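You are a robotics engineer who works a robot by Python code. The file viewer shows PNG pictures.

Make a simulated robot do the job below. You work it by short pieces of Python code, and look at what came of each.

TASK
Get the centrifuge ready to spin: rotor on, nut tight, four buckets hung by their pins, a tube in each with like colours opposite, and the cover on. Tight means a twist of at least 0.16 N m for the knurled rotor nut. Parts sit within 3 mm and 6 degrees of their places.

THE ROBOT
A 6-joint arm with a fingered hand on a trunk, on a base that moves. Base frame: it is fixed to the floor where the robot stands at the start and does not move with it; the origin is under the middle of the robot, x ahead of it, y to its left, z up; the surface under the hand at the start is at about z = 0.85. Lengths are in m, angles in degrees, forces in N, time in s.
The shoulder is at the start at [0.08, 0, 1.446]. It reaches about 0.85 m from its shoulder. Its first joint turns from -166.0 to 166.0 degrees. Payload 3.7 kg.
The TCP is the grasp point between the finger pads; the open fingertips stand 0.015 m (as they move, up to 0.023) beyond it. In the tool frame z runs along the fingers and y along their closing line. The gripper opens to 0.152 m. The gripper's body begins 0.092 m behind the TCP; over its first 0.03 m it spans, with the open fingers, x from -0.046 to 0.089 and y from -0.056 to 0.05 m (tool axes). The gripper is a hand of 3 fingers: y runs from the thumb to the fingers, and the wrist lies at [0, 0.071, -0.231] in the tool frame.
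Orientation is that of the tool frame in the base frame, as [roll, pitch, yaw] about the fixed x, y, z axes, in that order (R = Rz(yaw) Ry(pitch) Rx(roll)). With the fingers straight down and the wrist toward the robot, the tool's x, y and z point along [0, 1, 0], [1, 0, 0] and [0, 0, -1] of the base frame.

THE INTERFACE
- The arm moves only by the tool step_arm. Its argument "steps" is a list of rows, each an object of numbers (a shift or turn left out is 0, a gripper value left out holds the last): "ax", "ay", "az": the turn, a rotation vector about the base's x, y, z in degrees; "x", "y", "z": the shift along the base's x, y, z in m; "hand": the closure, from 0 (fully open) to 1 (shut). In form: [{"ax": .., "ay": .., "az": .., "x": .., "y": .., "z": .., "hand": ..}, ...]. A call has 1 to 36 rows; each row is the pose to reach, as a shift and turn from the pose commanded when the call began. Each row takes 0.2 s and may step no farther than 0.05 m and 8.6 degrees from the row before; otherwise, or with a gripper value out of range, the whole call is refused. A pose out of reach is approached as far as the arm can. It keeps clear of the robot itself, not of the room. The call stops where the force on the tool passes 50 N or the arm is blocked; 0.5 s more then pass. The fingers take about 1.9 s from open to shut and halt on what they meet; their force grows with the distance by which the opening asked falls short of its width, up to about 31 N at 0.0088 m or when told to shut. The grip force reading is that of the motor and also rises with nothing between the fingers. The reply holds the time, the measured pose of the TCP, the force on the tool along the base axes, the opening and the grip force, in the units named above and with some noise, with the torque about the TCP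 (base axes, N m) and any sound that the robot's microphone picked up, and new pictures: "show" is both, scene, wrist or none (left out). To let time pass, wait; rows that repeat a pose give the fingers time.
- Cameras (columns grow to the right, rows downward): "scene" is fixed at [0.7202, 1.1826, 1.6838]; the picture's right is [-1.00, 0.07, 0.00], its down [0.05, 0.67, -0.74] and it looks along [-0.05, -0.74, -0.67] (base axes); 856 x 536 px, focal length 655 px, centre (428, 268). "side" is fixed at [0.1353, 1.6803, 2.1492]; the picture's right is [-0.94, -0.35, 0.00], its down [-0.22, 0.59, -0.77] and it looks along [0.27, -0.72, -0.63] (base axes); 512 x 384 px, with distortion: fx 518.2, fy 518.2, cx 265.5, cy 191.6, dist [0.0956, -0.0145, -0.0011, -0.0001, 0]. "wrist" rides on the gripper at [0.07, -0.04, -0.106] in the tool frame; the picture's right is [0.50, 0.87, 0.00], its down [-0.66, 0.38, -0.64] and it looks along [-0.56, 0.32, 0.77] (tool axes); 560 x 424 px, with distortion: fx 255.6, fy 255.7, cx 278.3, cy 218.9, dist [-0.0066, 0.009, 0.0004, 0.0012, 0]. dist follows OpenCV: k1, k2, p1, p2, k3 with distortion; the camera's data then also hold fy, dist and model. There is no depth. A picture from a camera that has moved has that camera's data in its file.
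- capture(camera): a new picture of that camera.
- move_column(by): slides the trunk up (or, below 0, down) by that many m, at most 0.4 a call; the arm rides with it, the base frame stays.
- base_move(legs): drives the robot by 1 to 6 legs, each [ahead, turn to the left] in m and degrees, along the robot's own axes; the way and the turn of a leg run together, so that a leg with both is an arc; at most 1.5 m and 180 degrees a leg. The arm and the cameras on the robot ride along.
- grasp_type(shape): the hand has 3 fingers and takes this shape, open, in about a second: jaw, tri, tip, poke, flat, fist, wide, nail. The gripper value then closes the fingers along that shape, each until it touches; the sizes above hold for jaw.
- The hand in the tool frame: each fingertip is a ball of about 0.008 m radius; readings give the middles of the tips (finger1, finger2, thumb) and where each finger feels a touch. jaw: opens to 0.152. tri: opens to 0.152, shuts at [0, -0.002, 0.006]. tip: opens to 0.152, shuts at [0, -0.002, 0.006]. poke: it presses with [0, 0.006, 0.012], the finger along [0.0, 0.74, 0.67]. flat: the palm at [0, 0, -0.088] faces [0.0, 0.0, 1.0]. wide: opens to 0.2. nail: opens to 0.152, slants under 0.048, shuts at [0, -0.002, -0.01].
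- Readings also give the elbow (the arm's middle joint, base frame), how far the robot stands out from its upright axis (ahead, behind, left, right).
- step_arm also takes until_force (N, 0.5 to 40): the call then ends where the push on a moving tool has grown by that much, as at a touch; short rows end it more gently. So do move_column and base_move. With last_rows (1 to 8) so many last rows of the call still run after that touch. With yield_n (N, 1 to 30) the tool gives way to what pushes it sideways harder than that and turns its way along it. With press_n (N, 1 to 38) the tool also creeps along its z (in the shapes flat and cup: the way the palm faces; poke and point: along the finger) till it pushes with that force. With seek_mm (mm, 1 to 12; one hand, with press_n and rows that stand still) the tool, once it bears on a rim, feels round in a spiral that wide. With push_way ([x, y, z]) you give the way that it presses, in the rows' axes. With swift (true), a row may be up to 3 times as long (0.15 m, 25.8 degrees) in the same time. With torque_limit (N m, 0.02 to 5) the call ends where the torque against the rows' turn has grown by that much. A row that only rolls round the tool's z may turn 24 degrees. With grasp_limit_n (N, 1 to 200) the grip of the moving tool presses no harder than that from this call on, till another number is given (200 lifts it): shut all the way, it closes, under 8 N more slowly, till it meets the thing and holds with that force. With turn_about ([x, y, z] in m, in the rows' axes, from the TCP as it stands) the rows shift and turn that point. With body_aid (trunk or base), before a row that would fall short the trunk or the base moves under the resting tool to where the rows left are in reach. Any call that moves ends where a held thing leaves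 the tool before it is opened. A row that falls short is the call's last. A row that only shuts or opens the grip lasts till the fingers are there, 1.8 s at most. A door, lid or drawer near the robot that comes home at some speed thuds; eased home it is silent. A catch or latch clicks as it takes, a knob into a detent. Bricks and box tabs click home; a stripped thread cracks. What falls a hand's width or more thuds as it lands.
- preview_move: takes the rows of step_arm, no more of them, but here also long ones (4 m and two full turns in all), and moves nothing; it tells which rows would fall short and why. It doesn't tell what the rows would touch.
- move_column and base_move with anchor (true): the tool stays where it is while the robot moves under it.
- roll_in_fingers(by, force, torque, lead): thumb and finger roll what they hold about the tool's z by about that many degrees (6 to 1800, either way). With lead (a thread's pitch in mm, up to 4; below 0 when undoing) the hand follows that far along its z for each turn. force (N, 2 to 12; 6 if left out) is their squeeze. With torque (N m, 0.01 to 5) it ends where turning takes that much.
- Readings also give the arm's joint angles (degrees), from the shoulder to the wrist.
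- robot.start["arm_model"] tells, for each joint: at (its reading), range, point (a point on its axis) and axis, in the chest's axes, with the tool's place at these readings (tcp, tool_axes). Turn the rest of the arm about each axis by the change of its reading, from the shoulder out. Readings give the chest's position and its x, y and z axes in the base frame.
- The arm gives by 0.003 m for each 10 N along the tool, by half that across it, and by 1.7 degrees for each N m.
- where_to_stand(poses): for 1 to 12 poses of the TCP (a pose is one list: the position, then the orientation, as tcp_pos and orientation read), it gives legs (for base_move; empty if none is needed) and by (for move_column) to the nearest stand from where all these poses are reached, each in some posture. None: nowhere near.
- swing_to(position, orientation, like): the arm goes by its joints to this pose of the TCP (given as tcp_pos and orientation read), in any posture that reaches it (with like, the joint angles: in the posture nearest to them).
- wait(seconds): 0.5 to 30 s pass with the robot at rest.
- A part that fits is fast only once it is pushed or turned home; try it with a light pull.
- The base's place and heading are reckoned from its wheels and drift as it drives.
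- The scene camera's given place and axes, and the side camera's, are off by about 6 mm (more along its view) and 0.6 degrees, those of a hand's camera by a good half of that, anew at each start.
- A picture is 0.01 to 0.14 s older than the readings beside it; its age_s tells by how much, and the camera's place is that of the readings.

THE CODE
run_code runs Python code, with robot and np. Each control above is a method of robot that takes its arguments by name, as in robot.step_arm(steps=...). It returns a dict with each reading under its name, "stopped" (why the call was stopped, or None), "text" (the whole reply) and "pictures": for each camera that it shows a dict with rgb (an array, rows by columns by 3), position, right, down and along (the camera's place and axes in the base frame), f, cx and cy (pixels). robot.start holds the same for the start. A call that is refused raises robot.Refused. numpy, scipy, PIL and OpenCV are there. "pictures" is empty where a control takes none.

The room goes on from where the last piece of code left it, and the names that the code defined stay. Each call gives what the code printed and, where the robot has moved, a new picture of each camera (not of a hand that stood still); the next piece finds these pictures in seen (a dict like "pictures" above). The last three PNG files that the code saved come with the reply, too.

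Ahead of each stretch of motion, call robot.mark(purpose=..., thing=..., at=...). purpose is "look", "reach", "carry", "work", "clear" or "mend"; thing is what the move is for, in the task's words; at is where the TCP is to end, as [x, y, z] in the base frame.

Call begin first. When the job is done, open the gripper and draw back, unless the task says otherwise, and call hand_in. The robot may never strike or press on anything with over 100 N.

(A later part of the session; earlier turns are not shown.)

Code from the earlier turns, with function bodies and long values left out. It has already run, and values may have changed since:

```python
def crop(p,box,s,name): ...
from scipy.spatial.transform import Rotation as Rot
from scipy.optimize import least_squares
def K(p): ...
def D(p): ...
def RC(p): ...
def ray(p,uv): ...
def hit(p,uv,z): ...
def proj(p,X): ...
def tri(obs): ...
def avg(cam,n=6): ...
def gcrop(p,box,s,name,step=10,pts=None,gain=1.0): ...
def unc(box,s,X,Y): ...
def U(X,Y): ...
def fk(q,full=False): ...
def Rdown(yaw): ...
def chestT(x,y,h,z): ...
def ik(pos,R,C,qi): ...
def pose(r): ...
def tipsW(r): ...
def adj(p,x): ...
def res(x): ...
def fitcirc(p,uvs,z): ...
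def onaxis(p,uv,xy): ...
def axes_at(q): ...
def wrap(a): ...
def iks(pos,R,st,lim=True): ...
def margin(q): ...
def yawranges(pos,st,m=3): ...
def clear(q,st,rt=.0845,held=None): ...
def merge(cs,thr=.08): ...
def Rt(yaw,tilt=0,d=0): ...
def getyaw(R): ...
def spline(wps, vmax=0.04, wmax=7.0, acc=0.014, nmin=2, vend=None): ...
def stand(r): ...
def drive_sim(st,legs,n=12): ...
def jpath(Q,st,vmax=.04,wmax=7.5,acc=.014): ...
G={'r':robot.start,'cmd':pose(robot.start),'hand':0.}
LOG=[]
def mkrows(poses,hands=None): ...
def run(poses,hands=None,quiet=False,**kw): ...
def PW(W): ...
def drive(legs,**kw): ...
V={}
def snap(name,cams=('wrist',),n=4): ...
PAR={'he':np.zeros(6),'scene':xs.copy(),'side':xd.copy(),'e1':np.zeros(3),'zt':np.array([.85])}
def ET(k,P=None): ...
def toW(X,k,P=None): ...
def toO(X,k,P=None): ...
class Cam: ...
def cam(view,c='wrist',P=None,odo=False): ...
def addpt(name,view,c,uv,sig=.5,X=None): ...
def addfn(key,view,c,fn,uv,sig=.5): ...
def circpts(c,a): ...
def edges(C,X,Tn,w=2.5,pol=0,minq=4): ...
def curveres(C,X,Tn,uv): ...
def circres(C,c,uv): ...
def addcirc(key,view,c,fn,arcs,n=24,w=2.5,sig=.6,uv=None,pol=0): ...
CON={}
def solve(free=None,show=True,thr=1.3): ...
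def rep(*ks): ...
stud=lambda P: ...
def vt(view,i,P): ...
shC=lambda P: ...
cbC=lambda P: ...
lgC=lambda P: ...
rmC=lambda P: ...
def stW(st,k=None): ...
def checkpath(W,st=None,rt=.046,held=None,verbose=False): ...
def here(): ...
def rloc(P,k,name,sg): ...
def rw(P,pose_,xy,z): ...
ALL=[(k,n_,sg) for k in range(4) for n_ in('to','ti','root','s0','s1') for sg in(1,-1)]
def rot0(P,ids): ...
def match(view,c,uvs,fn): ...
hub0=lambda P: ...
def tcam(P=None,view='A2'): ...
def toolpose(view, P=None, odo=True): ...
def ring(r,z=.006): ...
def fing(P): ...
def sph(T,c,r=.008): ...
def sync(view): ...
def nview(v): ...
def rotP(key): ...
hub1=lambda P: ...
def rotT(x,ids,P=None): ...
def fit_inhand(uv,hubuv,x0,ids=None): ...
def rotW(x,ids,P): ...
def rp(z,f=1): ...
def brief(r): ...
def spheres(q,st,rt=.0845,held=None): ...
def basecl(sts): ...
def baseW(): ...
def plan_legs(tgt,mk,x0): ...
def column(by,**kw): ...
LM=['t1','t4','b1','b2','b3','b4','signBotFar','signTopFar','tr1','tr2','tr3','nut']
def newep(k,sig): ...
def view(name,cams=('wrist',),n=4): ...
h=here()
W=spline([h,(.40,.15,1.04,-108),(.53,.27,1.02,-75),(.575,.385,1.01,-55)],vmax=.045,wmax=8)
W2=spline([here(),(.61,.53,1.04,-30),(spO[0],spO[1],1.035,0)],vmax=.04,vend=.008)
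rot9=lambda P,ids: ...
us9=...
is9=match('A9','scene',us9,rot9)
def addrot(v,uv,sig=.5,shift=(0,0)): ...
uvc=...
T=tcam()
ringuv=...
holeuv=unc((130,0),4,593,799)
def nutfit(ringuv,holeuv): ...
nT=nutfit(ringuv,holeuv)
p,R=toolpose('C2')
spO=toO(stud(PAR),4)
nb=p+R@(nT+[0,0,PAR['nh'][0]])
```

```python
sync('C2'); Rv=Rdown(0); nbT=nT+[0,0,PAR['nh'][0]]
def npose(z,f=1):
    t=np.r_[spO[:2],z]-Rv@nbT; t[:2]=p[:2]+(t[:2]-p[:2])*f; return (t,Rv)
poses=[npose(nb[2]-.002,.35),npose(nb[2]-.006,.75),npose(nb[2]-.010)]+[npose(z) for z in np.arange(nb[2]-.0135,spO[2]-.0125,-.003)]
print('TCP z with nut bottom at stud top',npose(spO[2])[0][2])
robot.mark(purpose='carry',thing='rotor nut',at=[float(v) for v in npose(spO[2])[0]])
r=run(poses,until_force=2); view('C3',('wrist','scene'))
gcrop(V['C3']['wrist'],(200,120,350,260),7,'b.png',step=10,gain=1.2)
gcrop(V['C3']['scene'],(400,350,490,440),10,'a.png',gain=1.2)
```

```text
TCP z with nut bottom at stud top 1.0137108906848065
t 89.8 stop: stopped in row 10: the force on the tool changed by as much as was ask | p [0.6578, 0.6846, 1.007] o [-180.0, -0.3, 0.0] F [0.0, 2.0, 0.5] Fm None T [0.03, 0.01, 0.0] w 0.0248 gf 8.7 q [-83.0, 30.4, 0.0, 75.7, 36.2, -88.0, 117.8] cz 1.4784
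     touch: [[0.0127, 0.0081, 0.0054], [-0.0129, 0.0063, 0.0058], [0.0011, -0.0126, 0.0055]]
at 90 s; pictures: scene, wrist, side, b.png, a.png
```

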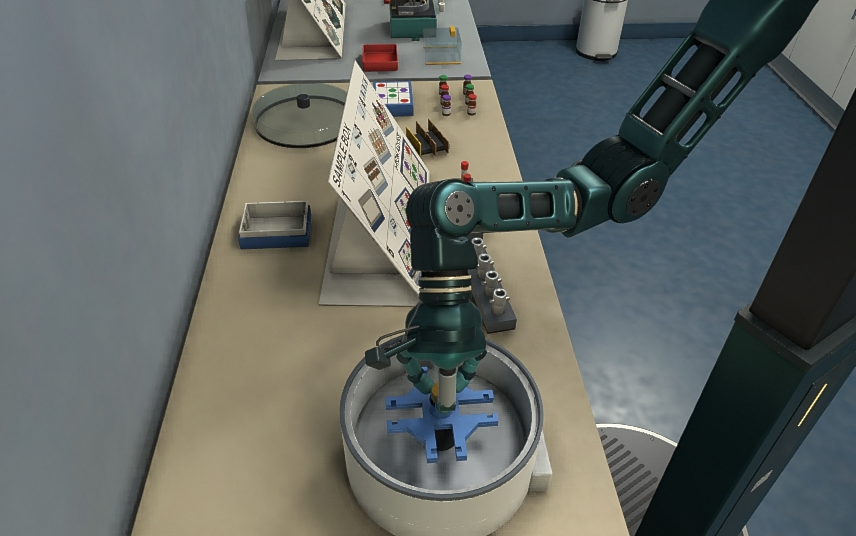

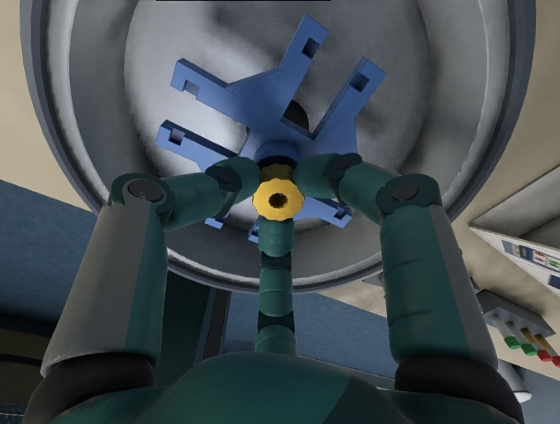

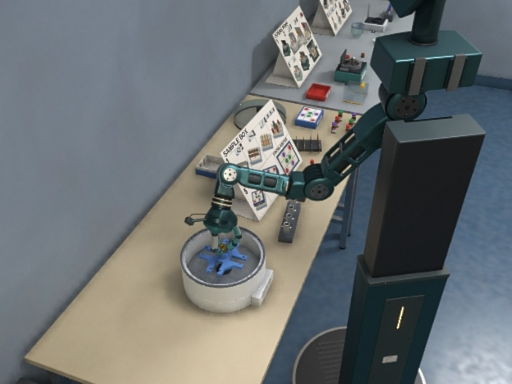

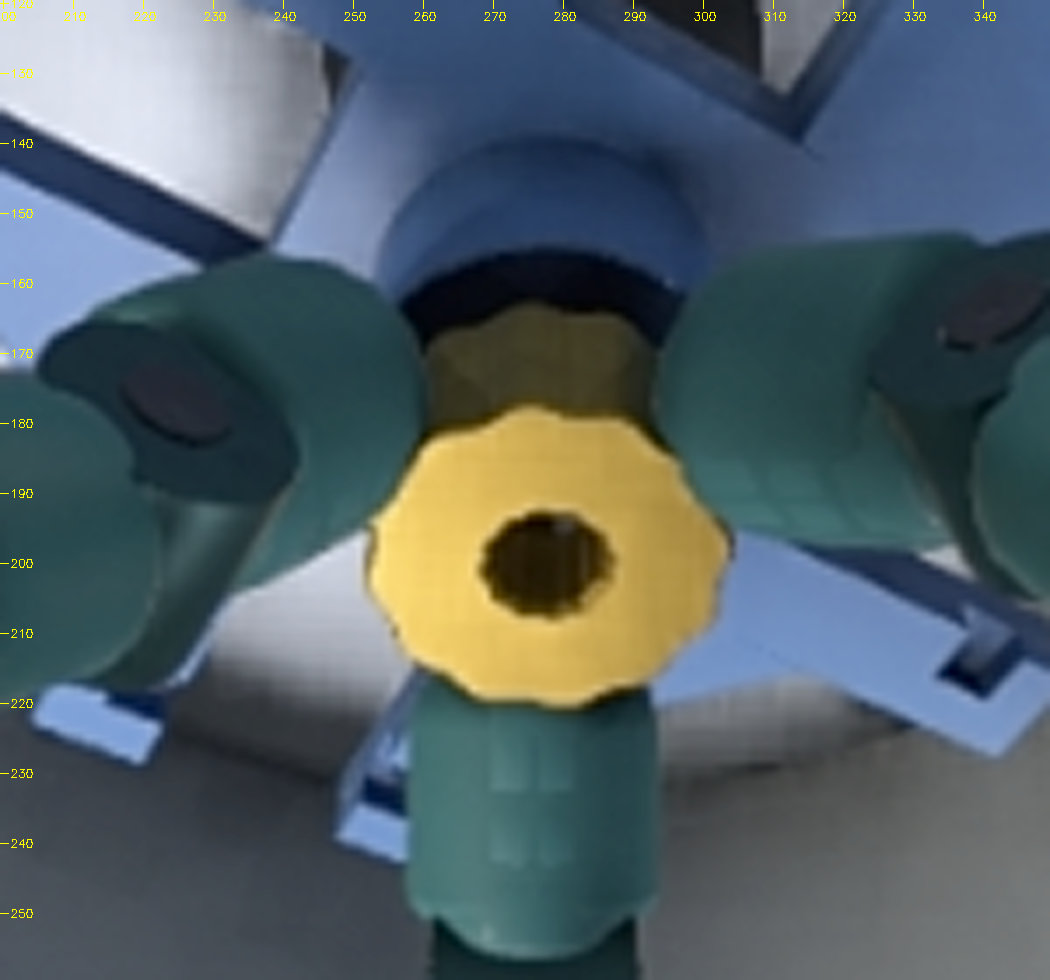

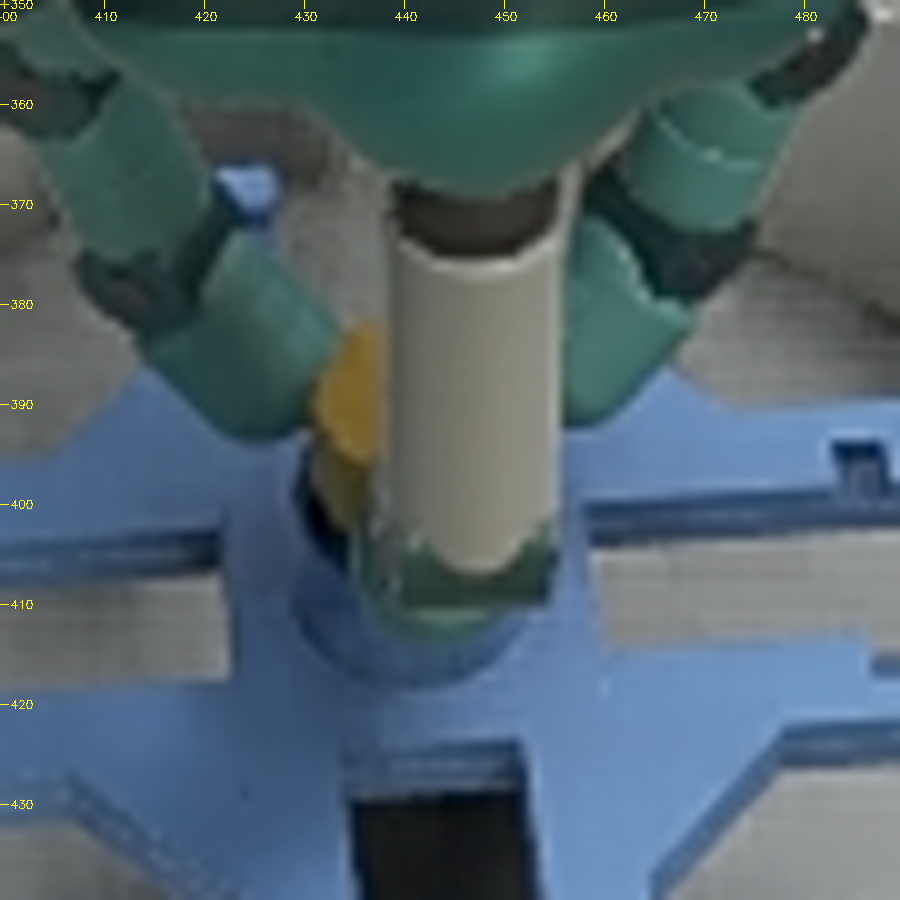

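```python
robot.mark(purpose='work',thing='rotor nut',at=[.6578,.6846,1.002])
def roll(**kw):
    r=robot.roll_in_fingers(**kw); G['r']=r; G['cmd']=pose(r); LOG.append(r); brief(r); return r
r=roll(by=360,force=6,torque=.21,lead=1.5); print(r['text'])
view('C4',('wrist','scene'))
gcrop(V['C4']['wrist'],(200,120,350,260),7,'b.png',step=10,gain=1.2)
gcrop(V['C4']['scene'],(400,350,490,440),10,'a.png',gain=1.2)
```

```text
t 140.2 stop: - | p [0.6572, 0.6825, 1.0076] o [179.8, -0.1, -0.4] F [-0.2, 0.5, 0.0] Fm [-0.17, -0.05, -0.1] T [-0.01, -0.04, 0.0] w 0.0328 gf 0.1 q [-83.0, 30.6, 0.0, 74.8, 36.0, -87.6, 117.9] cz 1.4785
     fingers rolled: 360.0
     strokes: 7
time_s: 140.2
tcp_pos: [0.6572, 0.6825, 1.0076]
orientation: [179.8, -0.1, -0.4]
contact_force: [-0.2, 0.5, 0.0]
mean force: [-0.17, -0.05, -0.1]
torque: [-0.01, -0.04, 0.0]
gripper_width: 0.0328
grip_force: 0.1
shape: tip
fingertips: [[0.0224, 0.0132, 0.0059], [-0.0214, 0.0129, 0.0066], [0.0002, -0.0249, 0.006]]
joint angles: [-83.0, 30.6, 0.0, 74.8, 36.0, -87.6, 117.9]
elbow: [0.4197, 0.5138, 1.2028]
trunk travel left (down, up): [-0.838, 0.002]
robot x, y, heading: [0.1915, 0.4989, -59.7]
stands out: [0.268, 0.268, 0.608, 0.304]
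chest position: [0.1898, 0.4996, 1.4785]
chest axes: [[0.5035, -0.864, 0.0], [0.864, 0.5035, -0.0002], [0.0001, 0.0001, 1.0]]
fingers rolled: 360.0
strokes: 7
at 140 s; pictures: scene, wrist, side, b.png, a.png
```

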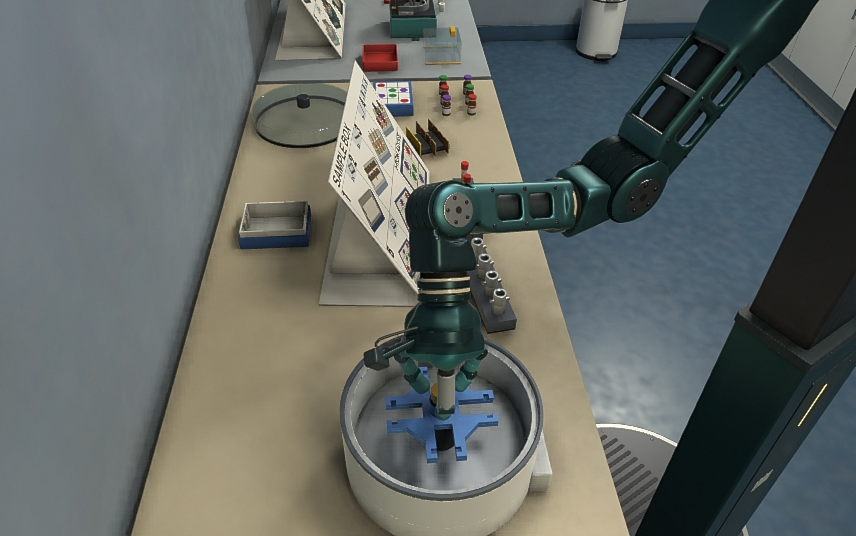

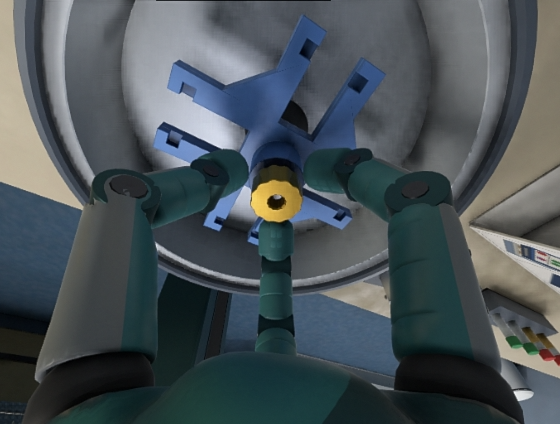

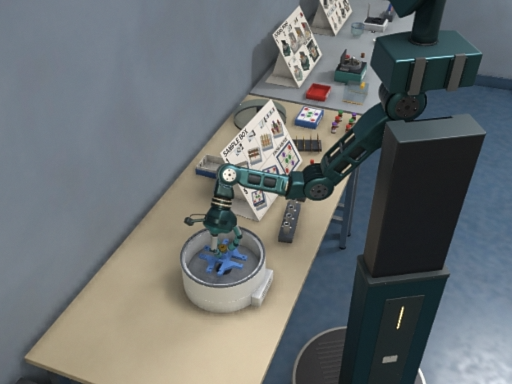

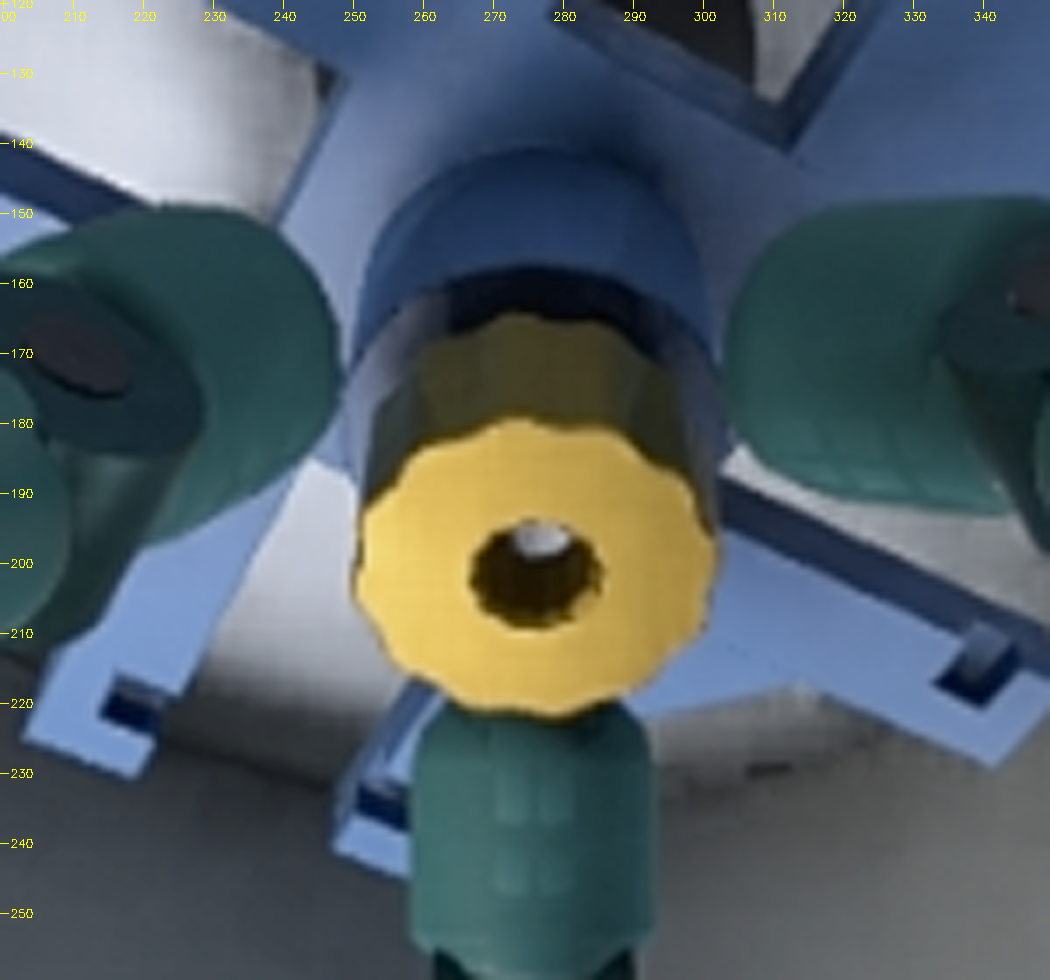

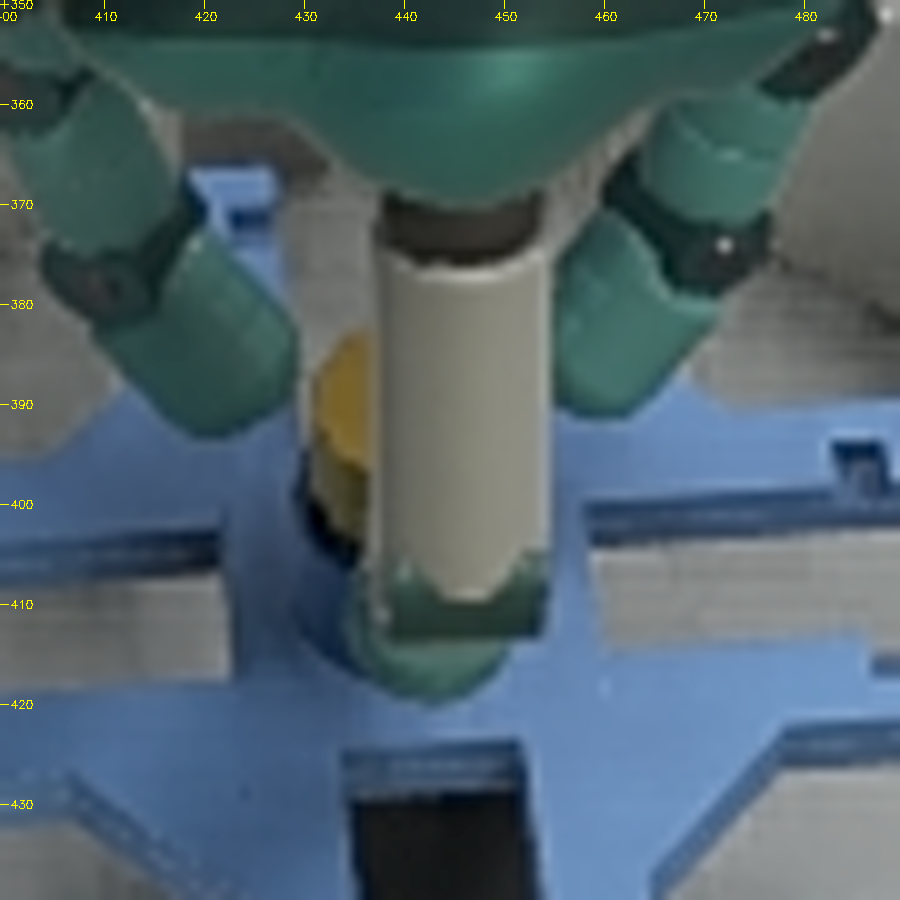

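```python
import datetime
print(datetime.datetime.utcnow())
r=roll(by=1800,force=6,torque=.21,lead=1.1)
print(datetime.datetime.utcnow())
view('C5',('wrist','scene'))
gcrop(V['C5']['wrist'],(200,120,350,260),7,'b.png',step=10,gain=1.2)
gcrop(V['C5']['scene'],(400,350,490,440),10,'a.png',gain=1.2)
```

```text
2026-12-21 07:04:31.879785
t 204.6 stop: - | p [0.6571, 0.6837, 1.0031] o [179.5, 2.0, -31.6] F [-0.1, -0.1, 0.7] Fm [-0.29, -0.04, -0.06] T [-0.03, 0.04, -0.04] w 0.0323 gf 0.0 q [-85.3, 26.2, 0.0, 81.6, 22.4, -75.0, 148.4] cz 1.4785
     fingers rolled: 510.0
     strokes: 9
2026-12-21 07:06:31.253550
at 205 s; pictures: scene, wrist, side, b.png, a.png
```

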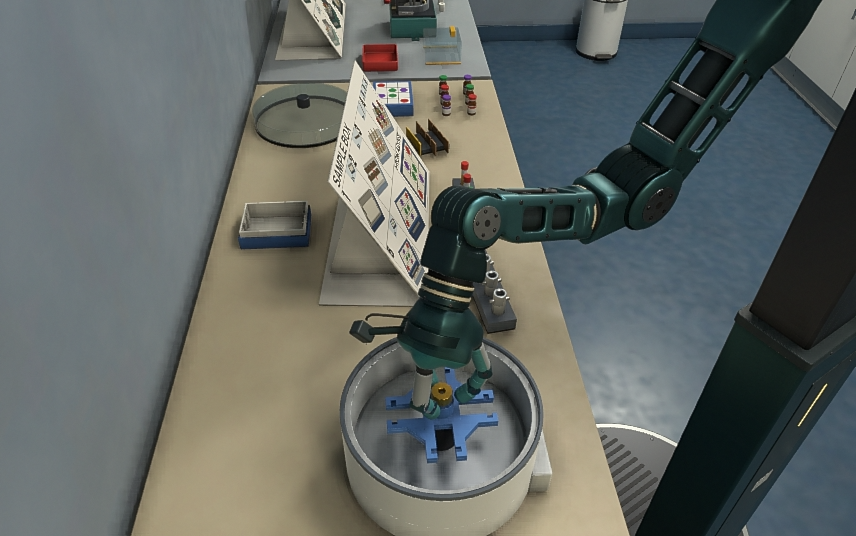

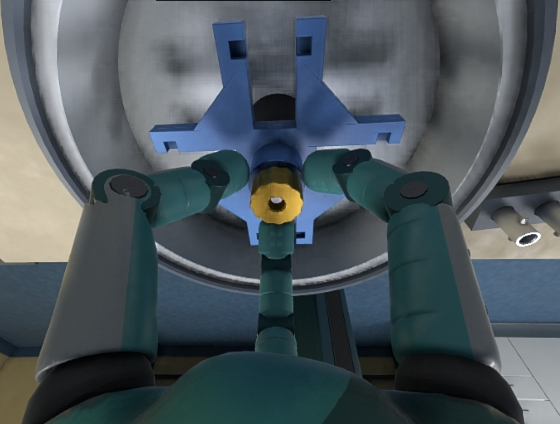

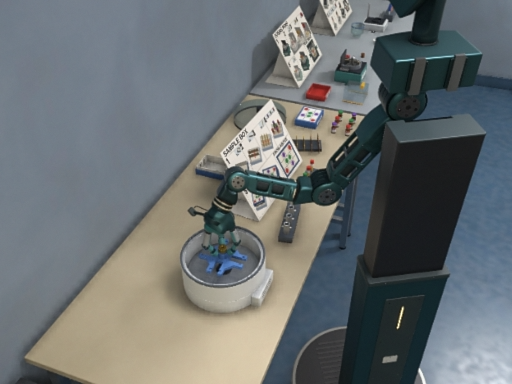

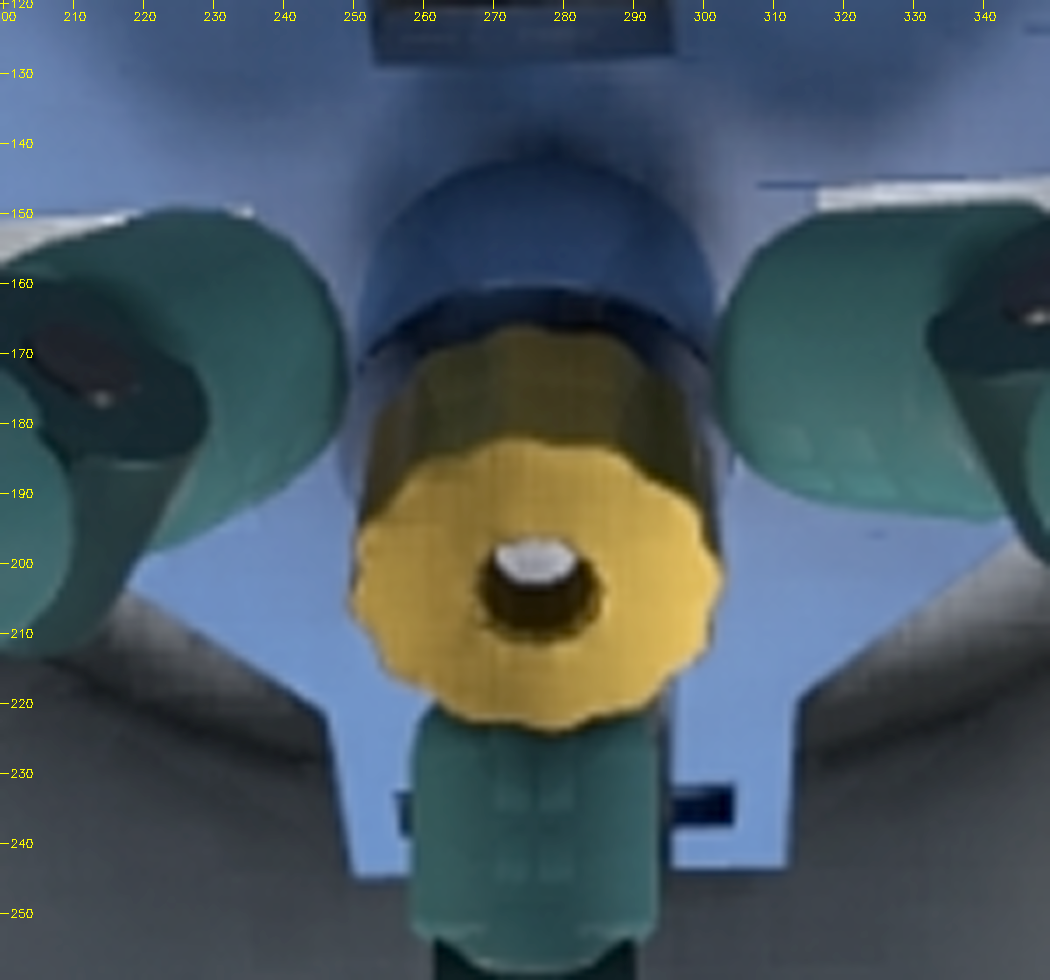

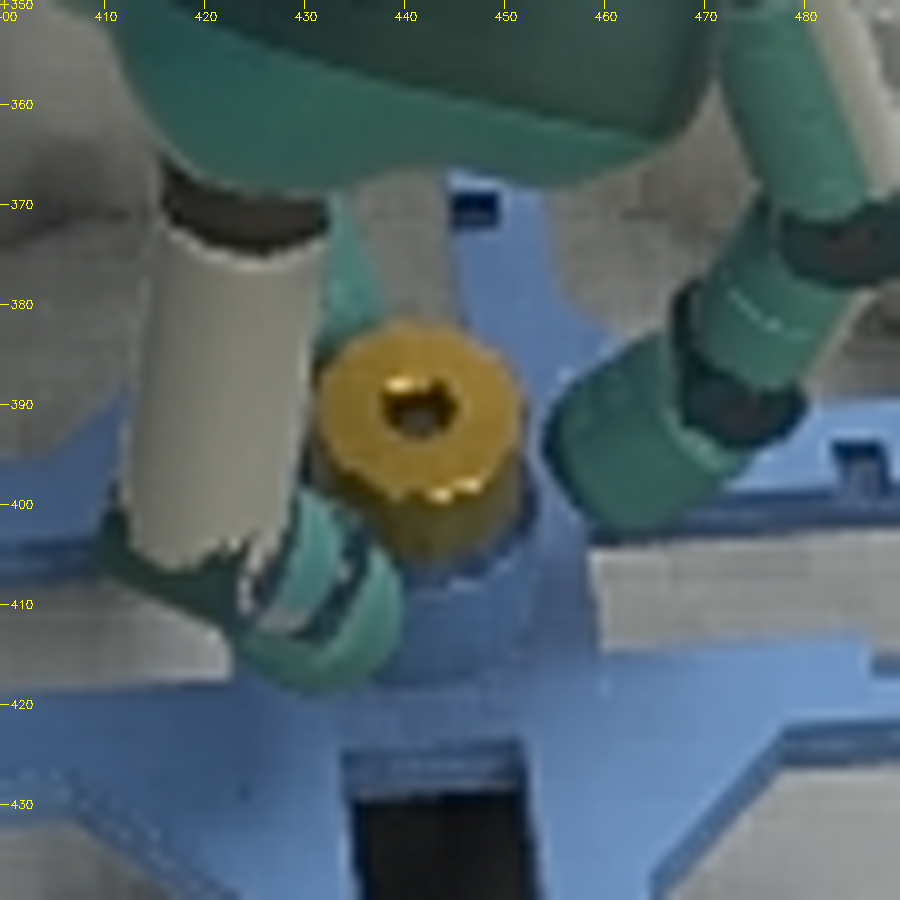

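```python
print(r['text']); print({k:v for k,v in r.items() if k not in('text','pictures')}.keys())
C=cam('C5','scene')
def axisz(C,uv,xy):
    d=C.dirs([uv])[0]; t=((np.array(xy)-C.o[:2])@d[:2])/(d[:2]@d[:2]); return C.o+t*d
print('nut top',axisz(C,unc((400,350),10,419,407),PAR['sp']),'hub top',PAR['r9'][2]+PAR['rd'][8],'nut h',PAR['nh'])
gcrop(V['C5']['wrist'],(130,0,430,280),4,'b.png',step=20,pts=np.vstack([cam('C5').proj(rot9(PAR,ALL)),cam('C5').proj(stud(PAR))]),gain=1.2)
```

```text
time_s: 204.6
tcp_pos: [0.6571, 0.6837, 1.0031]
orientation: [179.5, 2.0, -31.6]
contact_force: [-0.1, -0.1, 0.7]
mean force: [-0.29, -0.04, -0.06]
torque: [-0.03, 0.04, -0.04]
gripper_width: 0.0323
grip_force: 0.0
shape: tip
fingertips: [[0.0205, 0.0118, 0.0067], [-0.0211, 0.0114, 0.0067], [0.0002, -0.0249, 0.006]]
joint angles: [-85.3, 26.2, 0.0, 81.6, 22.4, -75.0, 148.4]
elbow: [0.3919, 0.5097, 1.1877]
trunk travel left (down, up): [-0.838, 0.002]
robot x, y, heading: [0.1915, 0.4989, -59.7]
stands out: [0.268, 0.268, 0.596, 0.304]
chest position: [0.1898, 0.4996, 1.4785]
chest axes: [[0.5035, -0.864, 0.0], [0.864, 0.5035, -0.0002], [0.0001, 0.0001, 1.0]]
fingers rolled: 510.0
strokes: 9
dict_keys(['stopped', 'time_s', 'tcp_pos', 'orientation', 'contact_force', 'mean force', 'torque', 'gripper_width', 'grip_force', 'shape', 'fingertips', 'joint angles', 'elbow', 'trunk travel left (down, up)', 'robot x, y, heading', 'stands out', 'chest position', 'chest axes', 'fingers rolled', 'strokes'])
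nut top [0.6564 0.6705 1.0048] hub top 0.9867335454564775 nut h [0.0144 0.0137]
at 205 s; pictures: b.png
```

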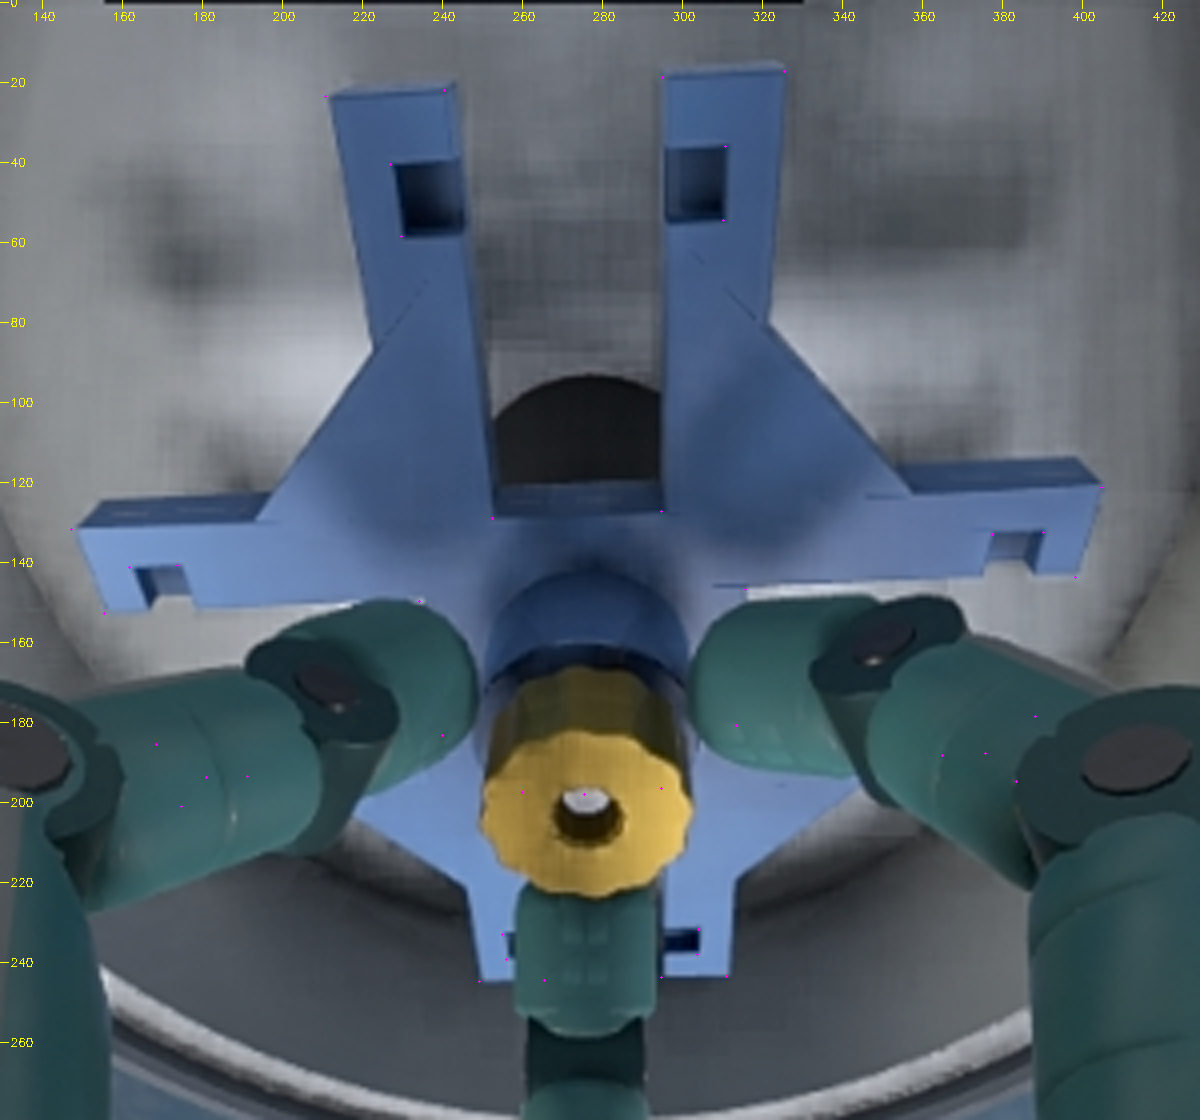

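```python
uv=np.array([unc((130,0),4,*t) for t in[(329,97),(446,89),(394,164),(403,236),(663,76),(785,70),(728,146),(725,220),(495,518),(663,511),(77,529),(107,613),(134,567),(1101,484),(1076,574),(994,533),(1046,531),(482,982),(730,976),(700,928),(698,953)]])
addrot('C5',uv); solve(['e4','n_C5','n_C2','n_C1'],thr=2.5)
p,R=toolpose('C5'); spO=toO(stud(PAR),4); nt=axisz(cam('C5',odo=True),unc((200,120),7,539,592),spO[:2]); print(p,spO,'nut top',nt)
sync('C5'); tg=[spO[0],spO[1],nt[2]-.0012]
n_=5; ps=[(p+(np.array(tg)-p)*f,Rot.from_rotvec(Rot.from_matrix(Rdown(0)@R.T).as_rotvec()*f).as_matrix()@R) for f in(.12,.37,.63,.88,1)]
r=run(ps)
r=roll(by=1800,force=7,torque=.21,lead=1.0); print(r['text'].split('chest axes')[1])
view('C6',('wrist','scene'))
gcrop(V['C6']['wrist'],(200,120,350,260),7,'b.png',step=10,gain=1.2)
gcrop(V['C6']['scene'],(400,350,490,440),10,'a.png',gain=1.2)
```

```text
cost 166.8 n 1131
[0.6576 0.6835 1.0021] [0.6571 0.6834 0.9988] nut top [0.6571 0.6832 1.0041]
t 205.9 stop: - | p [0.6587, 0.6833, 1.0047] o [-179.8, -0.2, 0.2] F [-0.9, 0.3, -0.4] Fm None T [-0.01, 0.03, 0.0] w 0.0324 gf 0.2 q [-82.7, 30.3, 0.0, 74.5, 36.6, -87.2, 116.7] cz 1.4785
t 271.2 stop: - | p [0.6577, 0.6831, 0.9998] o [179.9, 0.6, -30.3] F [-0.5, 0.0, 0.0] Fm [-0.01, -0.28, -0.19] T [0.01, -0.02, 0.02] w 0.0343 gf 0.0 q [-85.6, 25.4, 0.0, 82.1, 22.2, -74.2, 146.7] cz 1.4785
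     fingers rolled: 510.0
     strokes: 9
: [[0.5035, -0.864, 0.0], [0.864, 0.5035, -0.0002], [0.0001, 0.0001, 1.0]]
fingers rolled: 510.0
strokes: 9
at 271 s; pictures: scene, wrist, side, b.png, a.png
```

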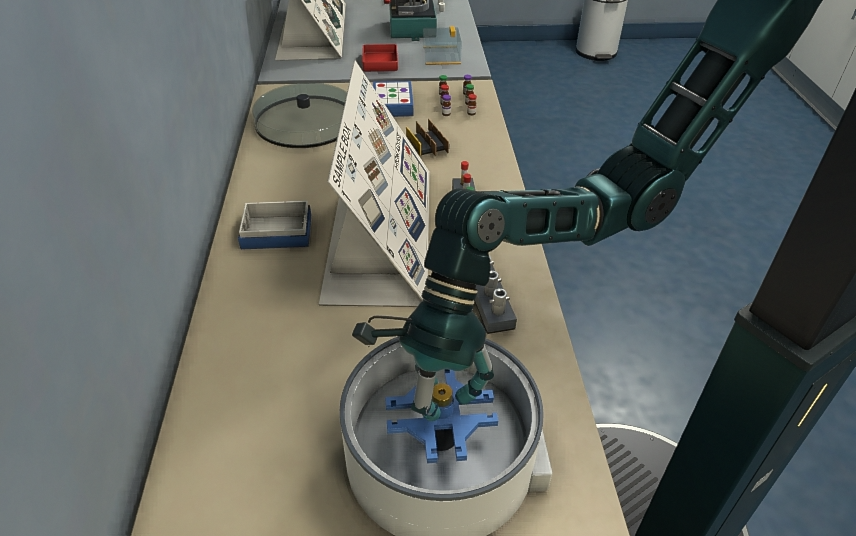

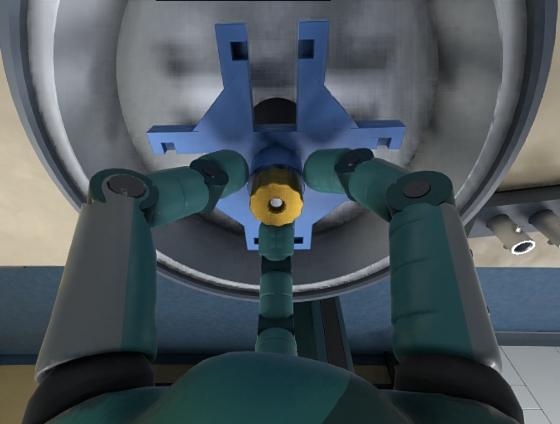

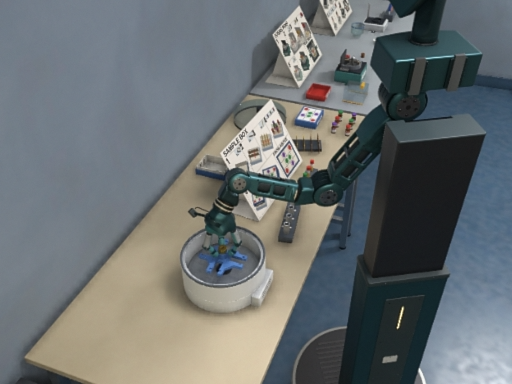

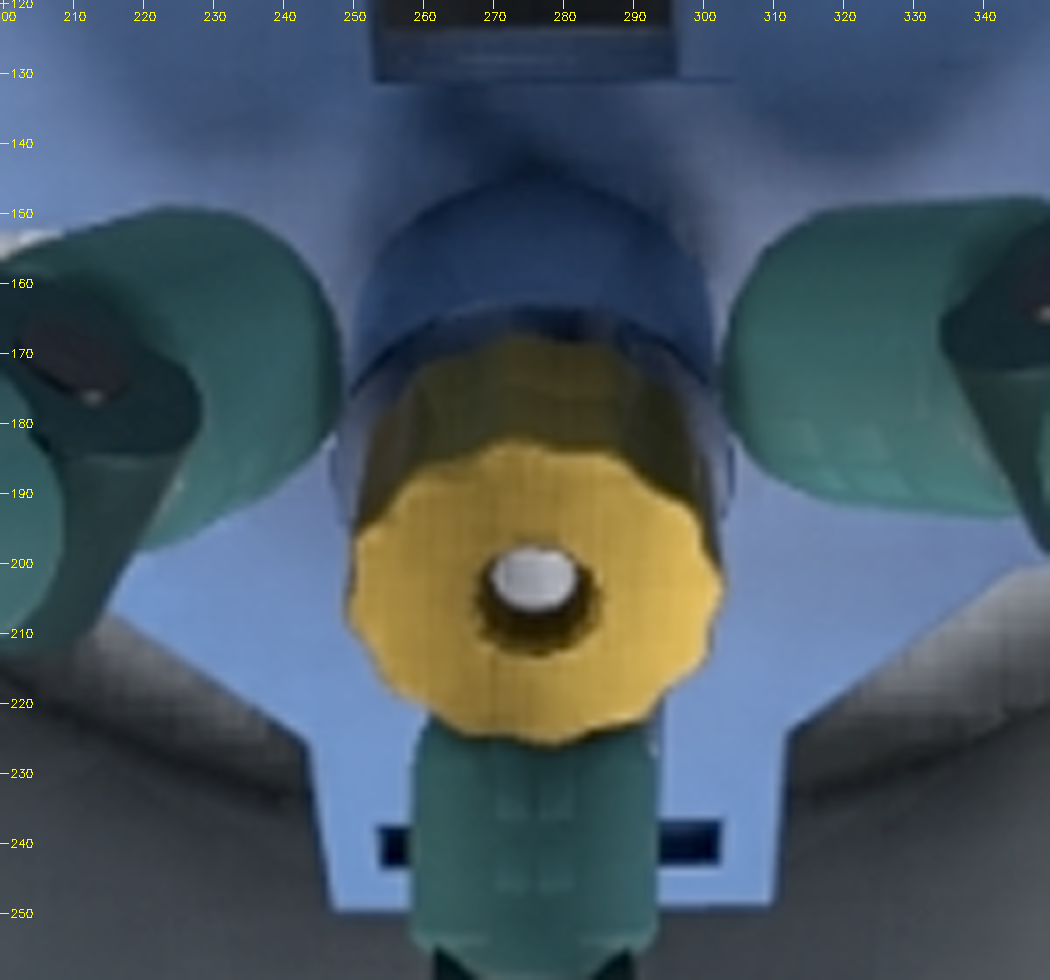

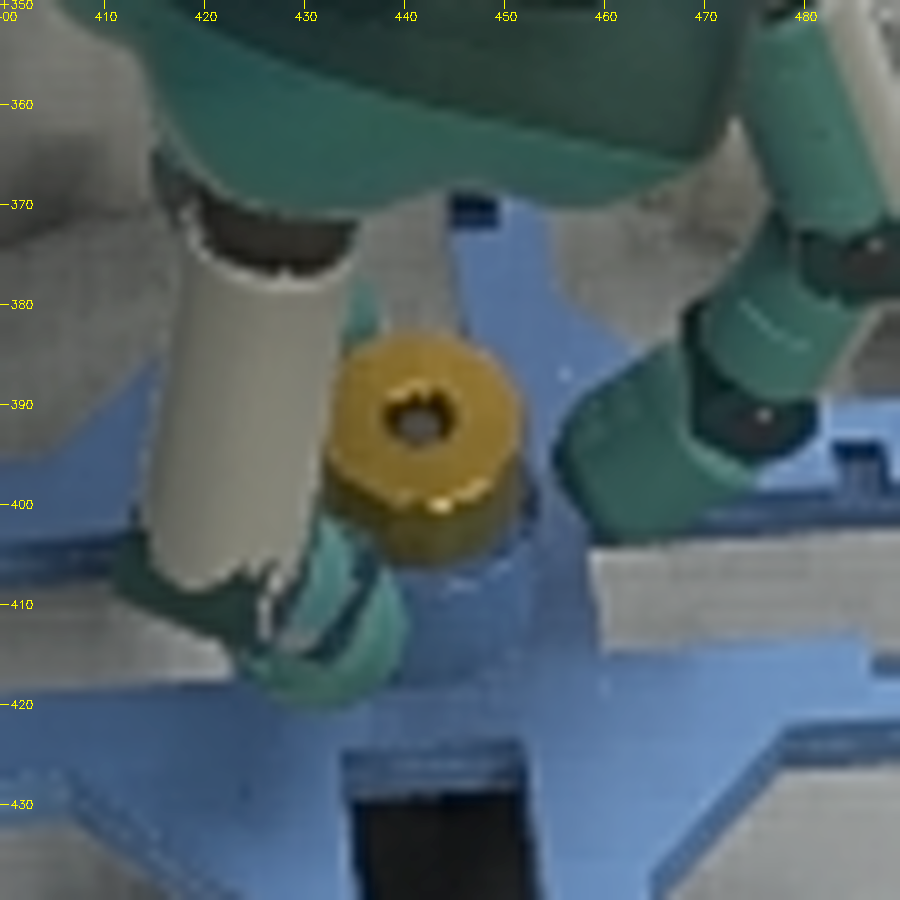

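```python
uv=cam('C6').proj(rot9(PAR,ALL))
nt6=tcam().hit([unc((200,120),7,537,598)],-.0020)[0]; print('nut top in tool',nt6)
p,R=pose(G['r']); G['cmd']=(p,R); tg=p+R@[nt6[0],nt6[1],0]; tg[2]=p[2]+.0005
ps=[(p+(np.array(tg)-p)*f,Rot.from_rotvec(Rot.from_matrix(Rdown(5)@R.T).as_rotvec()*f).as_matrix()@R) for f in(.1,.3,.52,.74,.92,1)]
r=run(ps)
r=roll(by=1800,force=7,torque=.21,lead=1.0); print(r['stopped'],r['text'].split('chest axes')[1])
view('C7',('wrist','scene'))
gcrop(V['C7']['wrist'],(200,120,350,260),7,'b.png',step=10,gain=1.2)
gcrop(V['C7']['scene'],(400,350,490,440),10,'a.png',gain=1.2)
```

```text
nut top in tool [-0.0009  0.0007 -0.002 ]
t 272.8 stop: - | p [0.6561, 0.6818, 0.9994] o [-179.9, -0.4, 4.8] F [-0.7, -0.5, 0.0] Fm None T [-0.04, 0.0, -0.02] w 0.0343 gf 0.0 q [-82.6, 31.0, 0.0, 72.7, 37.7, -89.0, 112.3] cz 1.4785
t 296.9 stop: the twist at the wrist rose to the torque asked for | p [0.6576, 0.6816, 1.0013] o [-179.6, 0.4, -25.2] F [-0.1, -0.3, -1.0] Fm [0.0, 0.0, 0.35] T [-0.02, 0.01, -0.01] w 0.0334 gf 0.0 q [-84.9, 25.9, 0.0, 81.6, 25.5, -75.9, 141.2] cz 1.4785
     fingers rolled: 100.0
     strokes: 3
the twist at the wrist rose to the torque asked for : [[0.5035, -0.864, 0.0], [0.864, 0.5035, -0.0001], [0.0001, 0.0001, 1.0]]
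fingers rolled: 100.0
strokes: 3
stopped: the twist at the wrist rose to the torque asked for
at 297 s; pictures: scene, wrist, side, b.png, a.png
```

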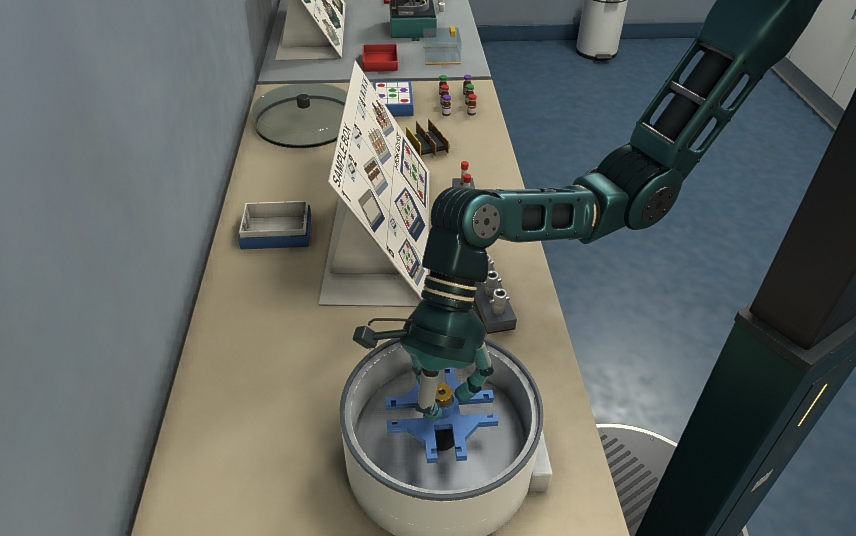

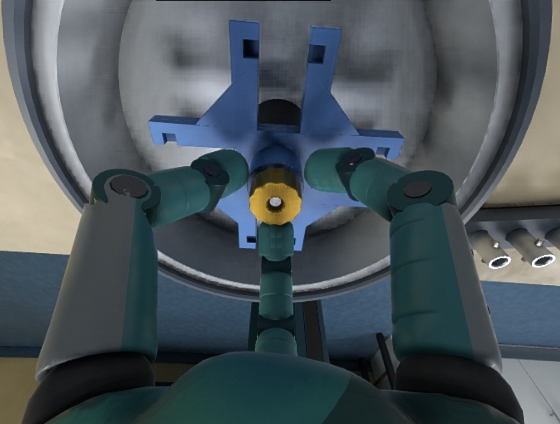

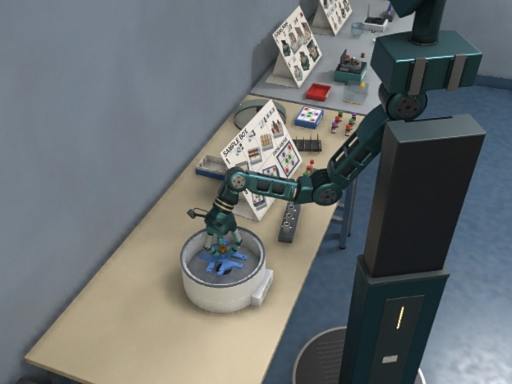

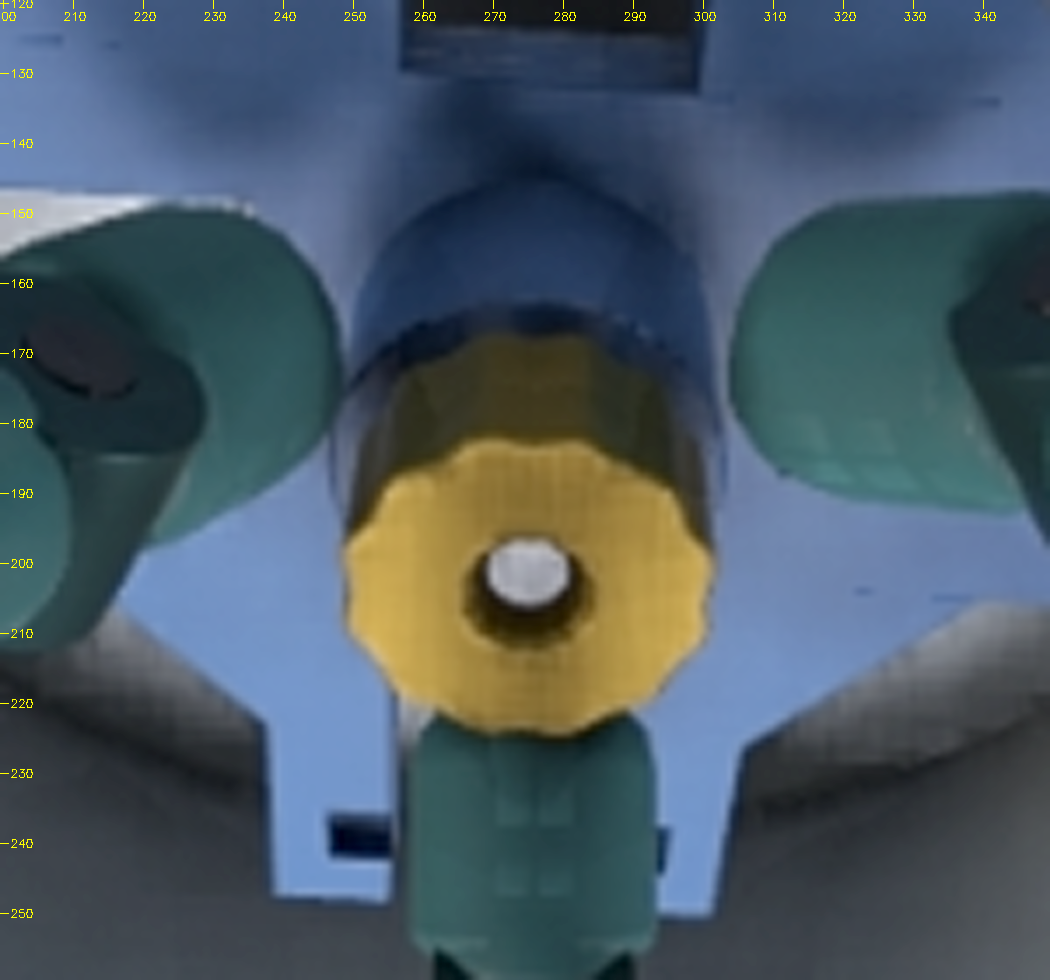

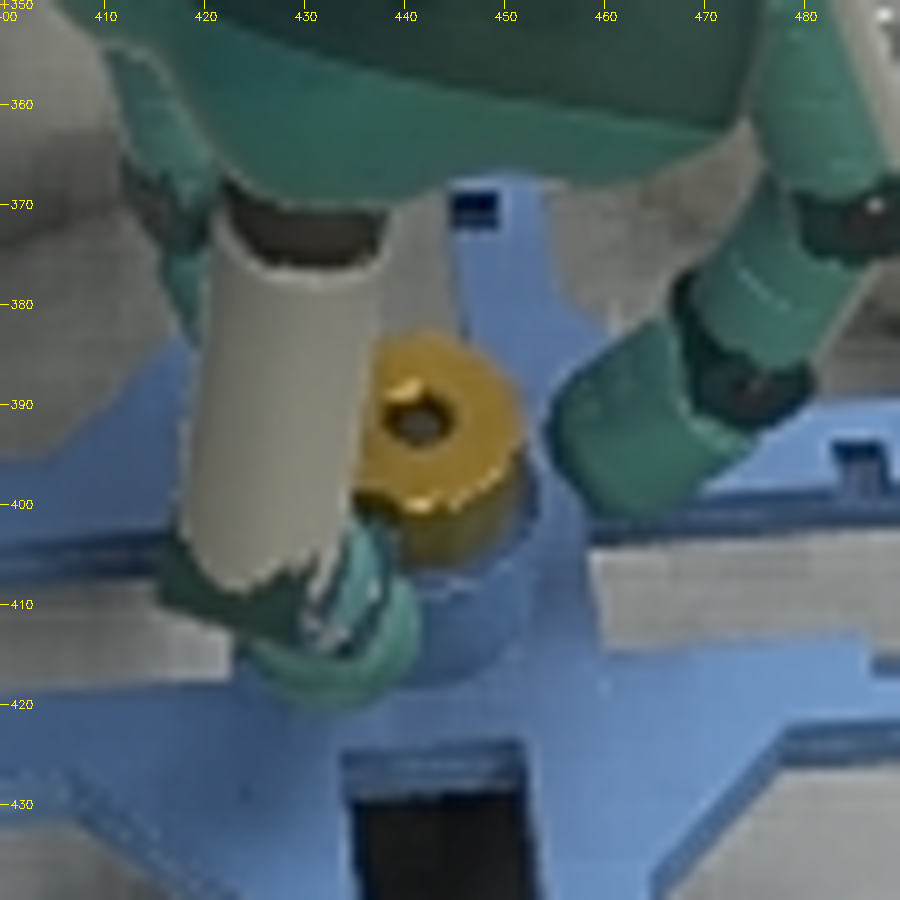

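```python
p,R=pose(G['r']); G['cmd']=(p,R); nt7=tcam().hit([unc((200,120),7,529,592)],-.0018)[0]; print(nt7)
c=p+R@[nt7[0],nt7[1],0]
r=run([(c,R),(c,R)],[G['hand'] if False else None,1.0],grasp_limit_n=30)
tq0=r['torque'][2]
ps=[(c,Rot.from_euler('z',-a,degrees=True).as_matrix()@R) for a in np.arange(1.25,20.1,1.25)]
G['cmd']=(c,R)
r=run(ps,torque_limit=.2); print(r['text'].split('chest axes')[1])
view('C8',('wrist',))
gcrop(V['C8']['wrist'],(200,120,350,260),7,'b.png',step=10,gain=1.2)
```

```text
[-0.0008  0.     -0.0018]
t 298.4 stop: - | p [0.657, 0.6831, 0.9994] o [-179.8, 0.4, -25.1] F [1.1, 2.4, -0.1] Fm None T [0.03, 0.0, 0.11] w 0.0225 gf 29.7 q [-85.0, 25.7, 0.0, 81.7, 25.5, -75.8, 141.2] cz 1.4784
     touch: [[0.013, 0.0084, 0.0067], [-0.0121, 0.0071, 0.0059], [0.0005, -0.0133, 0.005]]
t 299.8 stop: stopped in row 5: the torque grew by the amount asked; the commanded p | p [0.6573, 0.6855, 1.001] o [179.6, 0.5, -28.6] F [-0.1, 2.9, -0.6] Fm None T [-0.26, 0.1, 0.1] w 0.0221 gf 30.1 q [-85.7, 25.8, 0.0, 81.8, 22.9, -75.0, 145.2] cz 1.4785
     touch: [[0.0135, 0.0089, 0.0137], [-0.0127, 0.0079, 0.0143], [0.0008, -0.0129, 0.0063]]
: [[0.5034, -0.864, 0.0006], [0.864, 0.5034, -0.0004], [0.0, 0.0008, 1.0]]
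stopped in row 5: the torque grew by the amount asked; the commanded pose is now the measured one
at 300 s; pictures: scene, wrist, side, b.png
```

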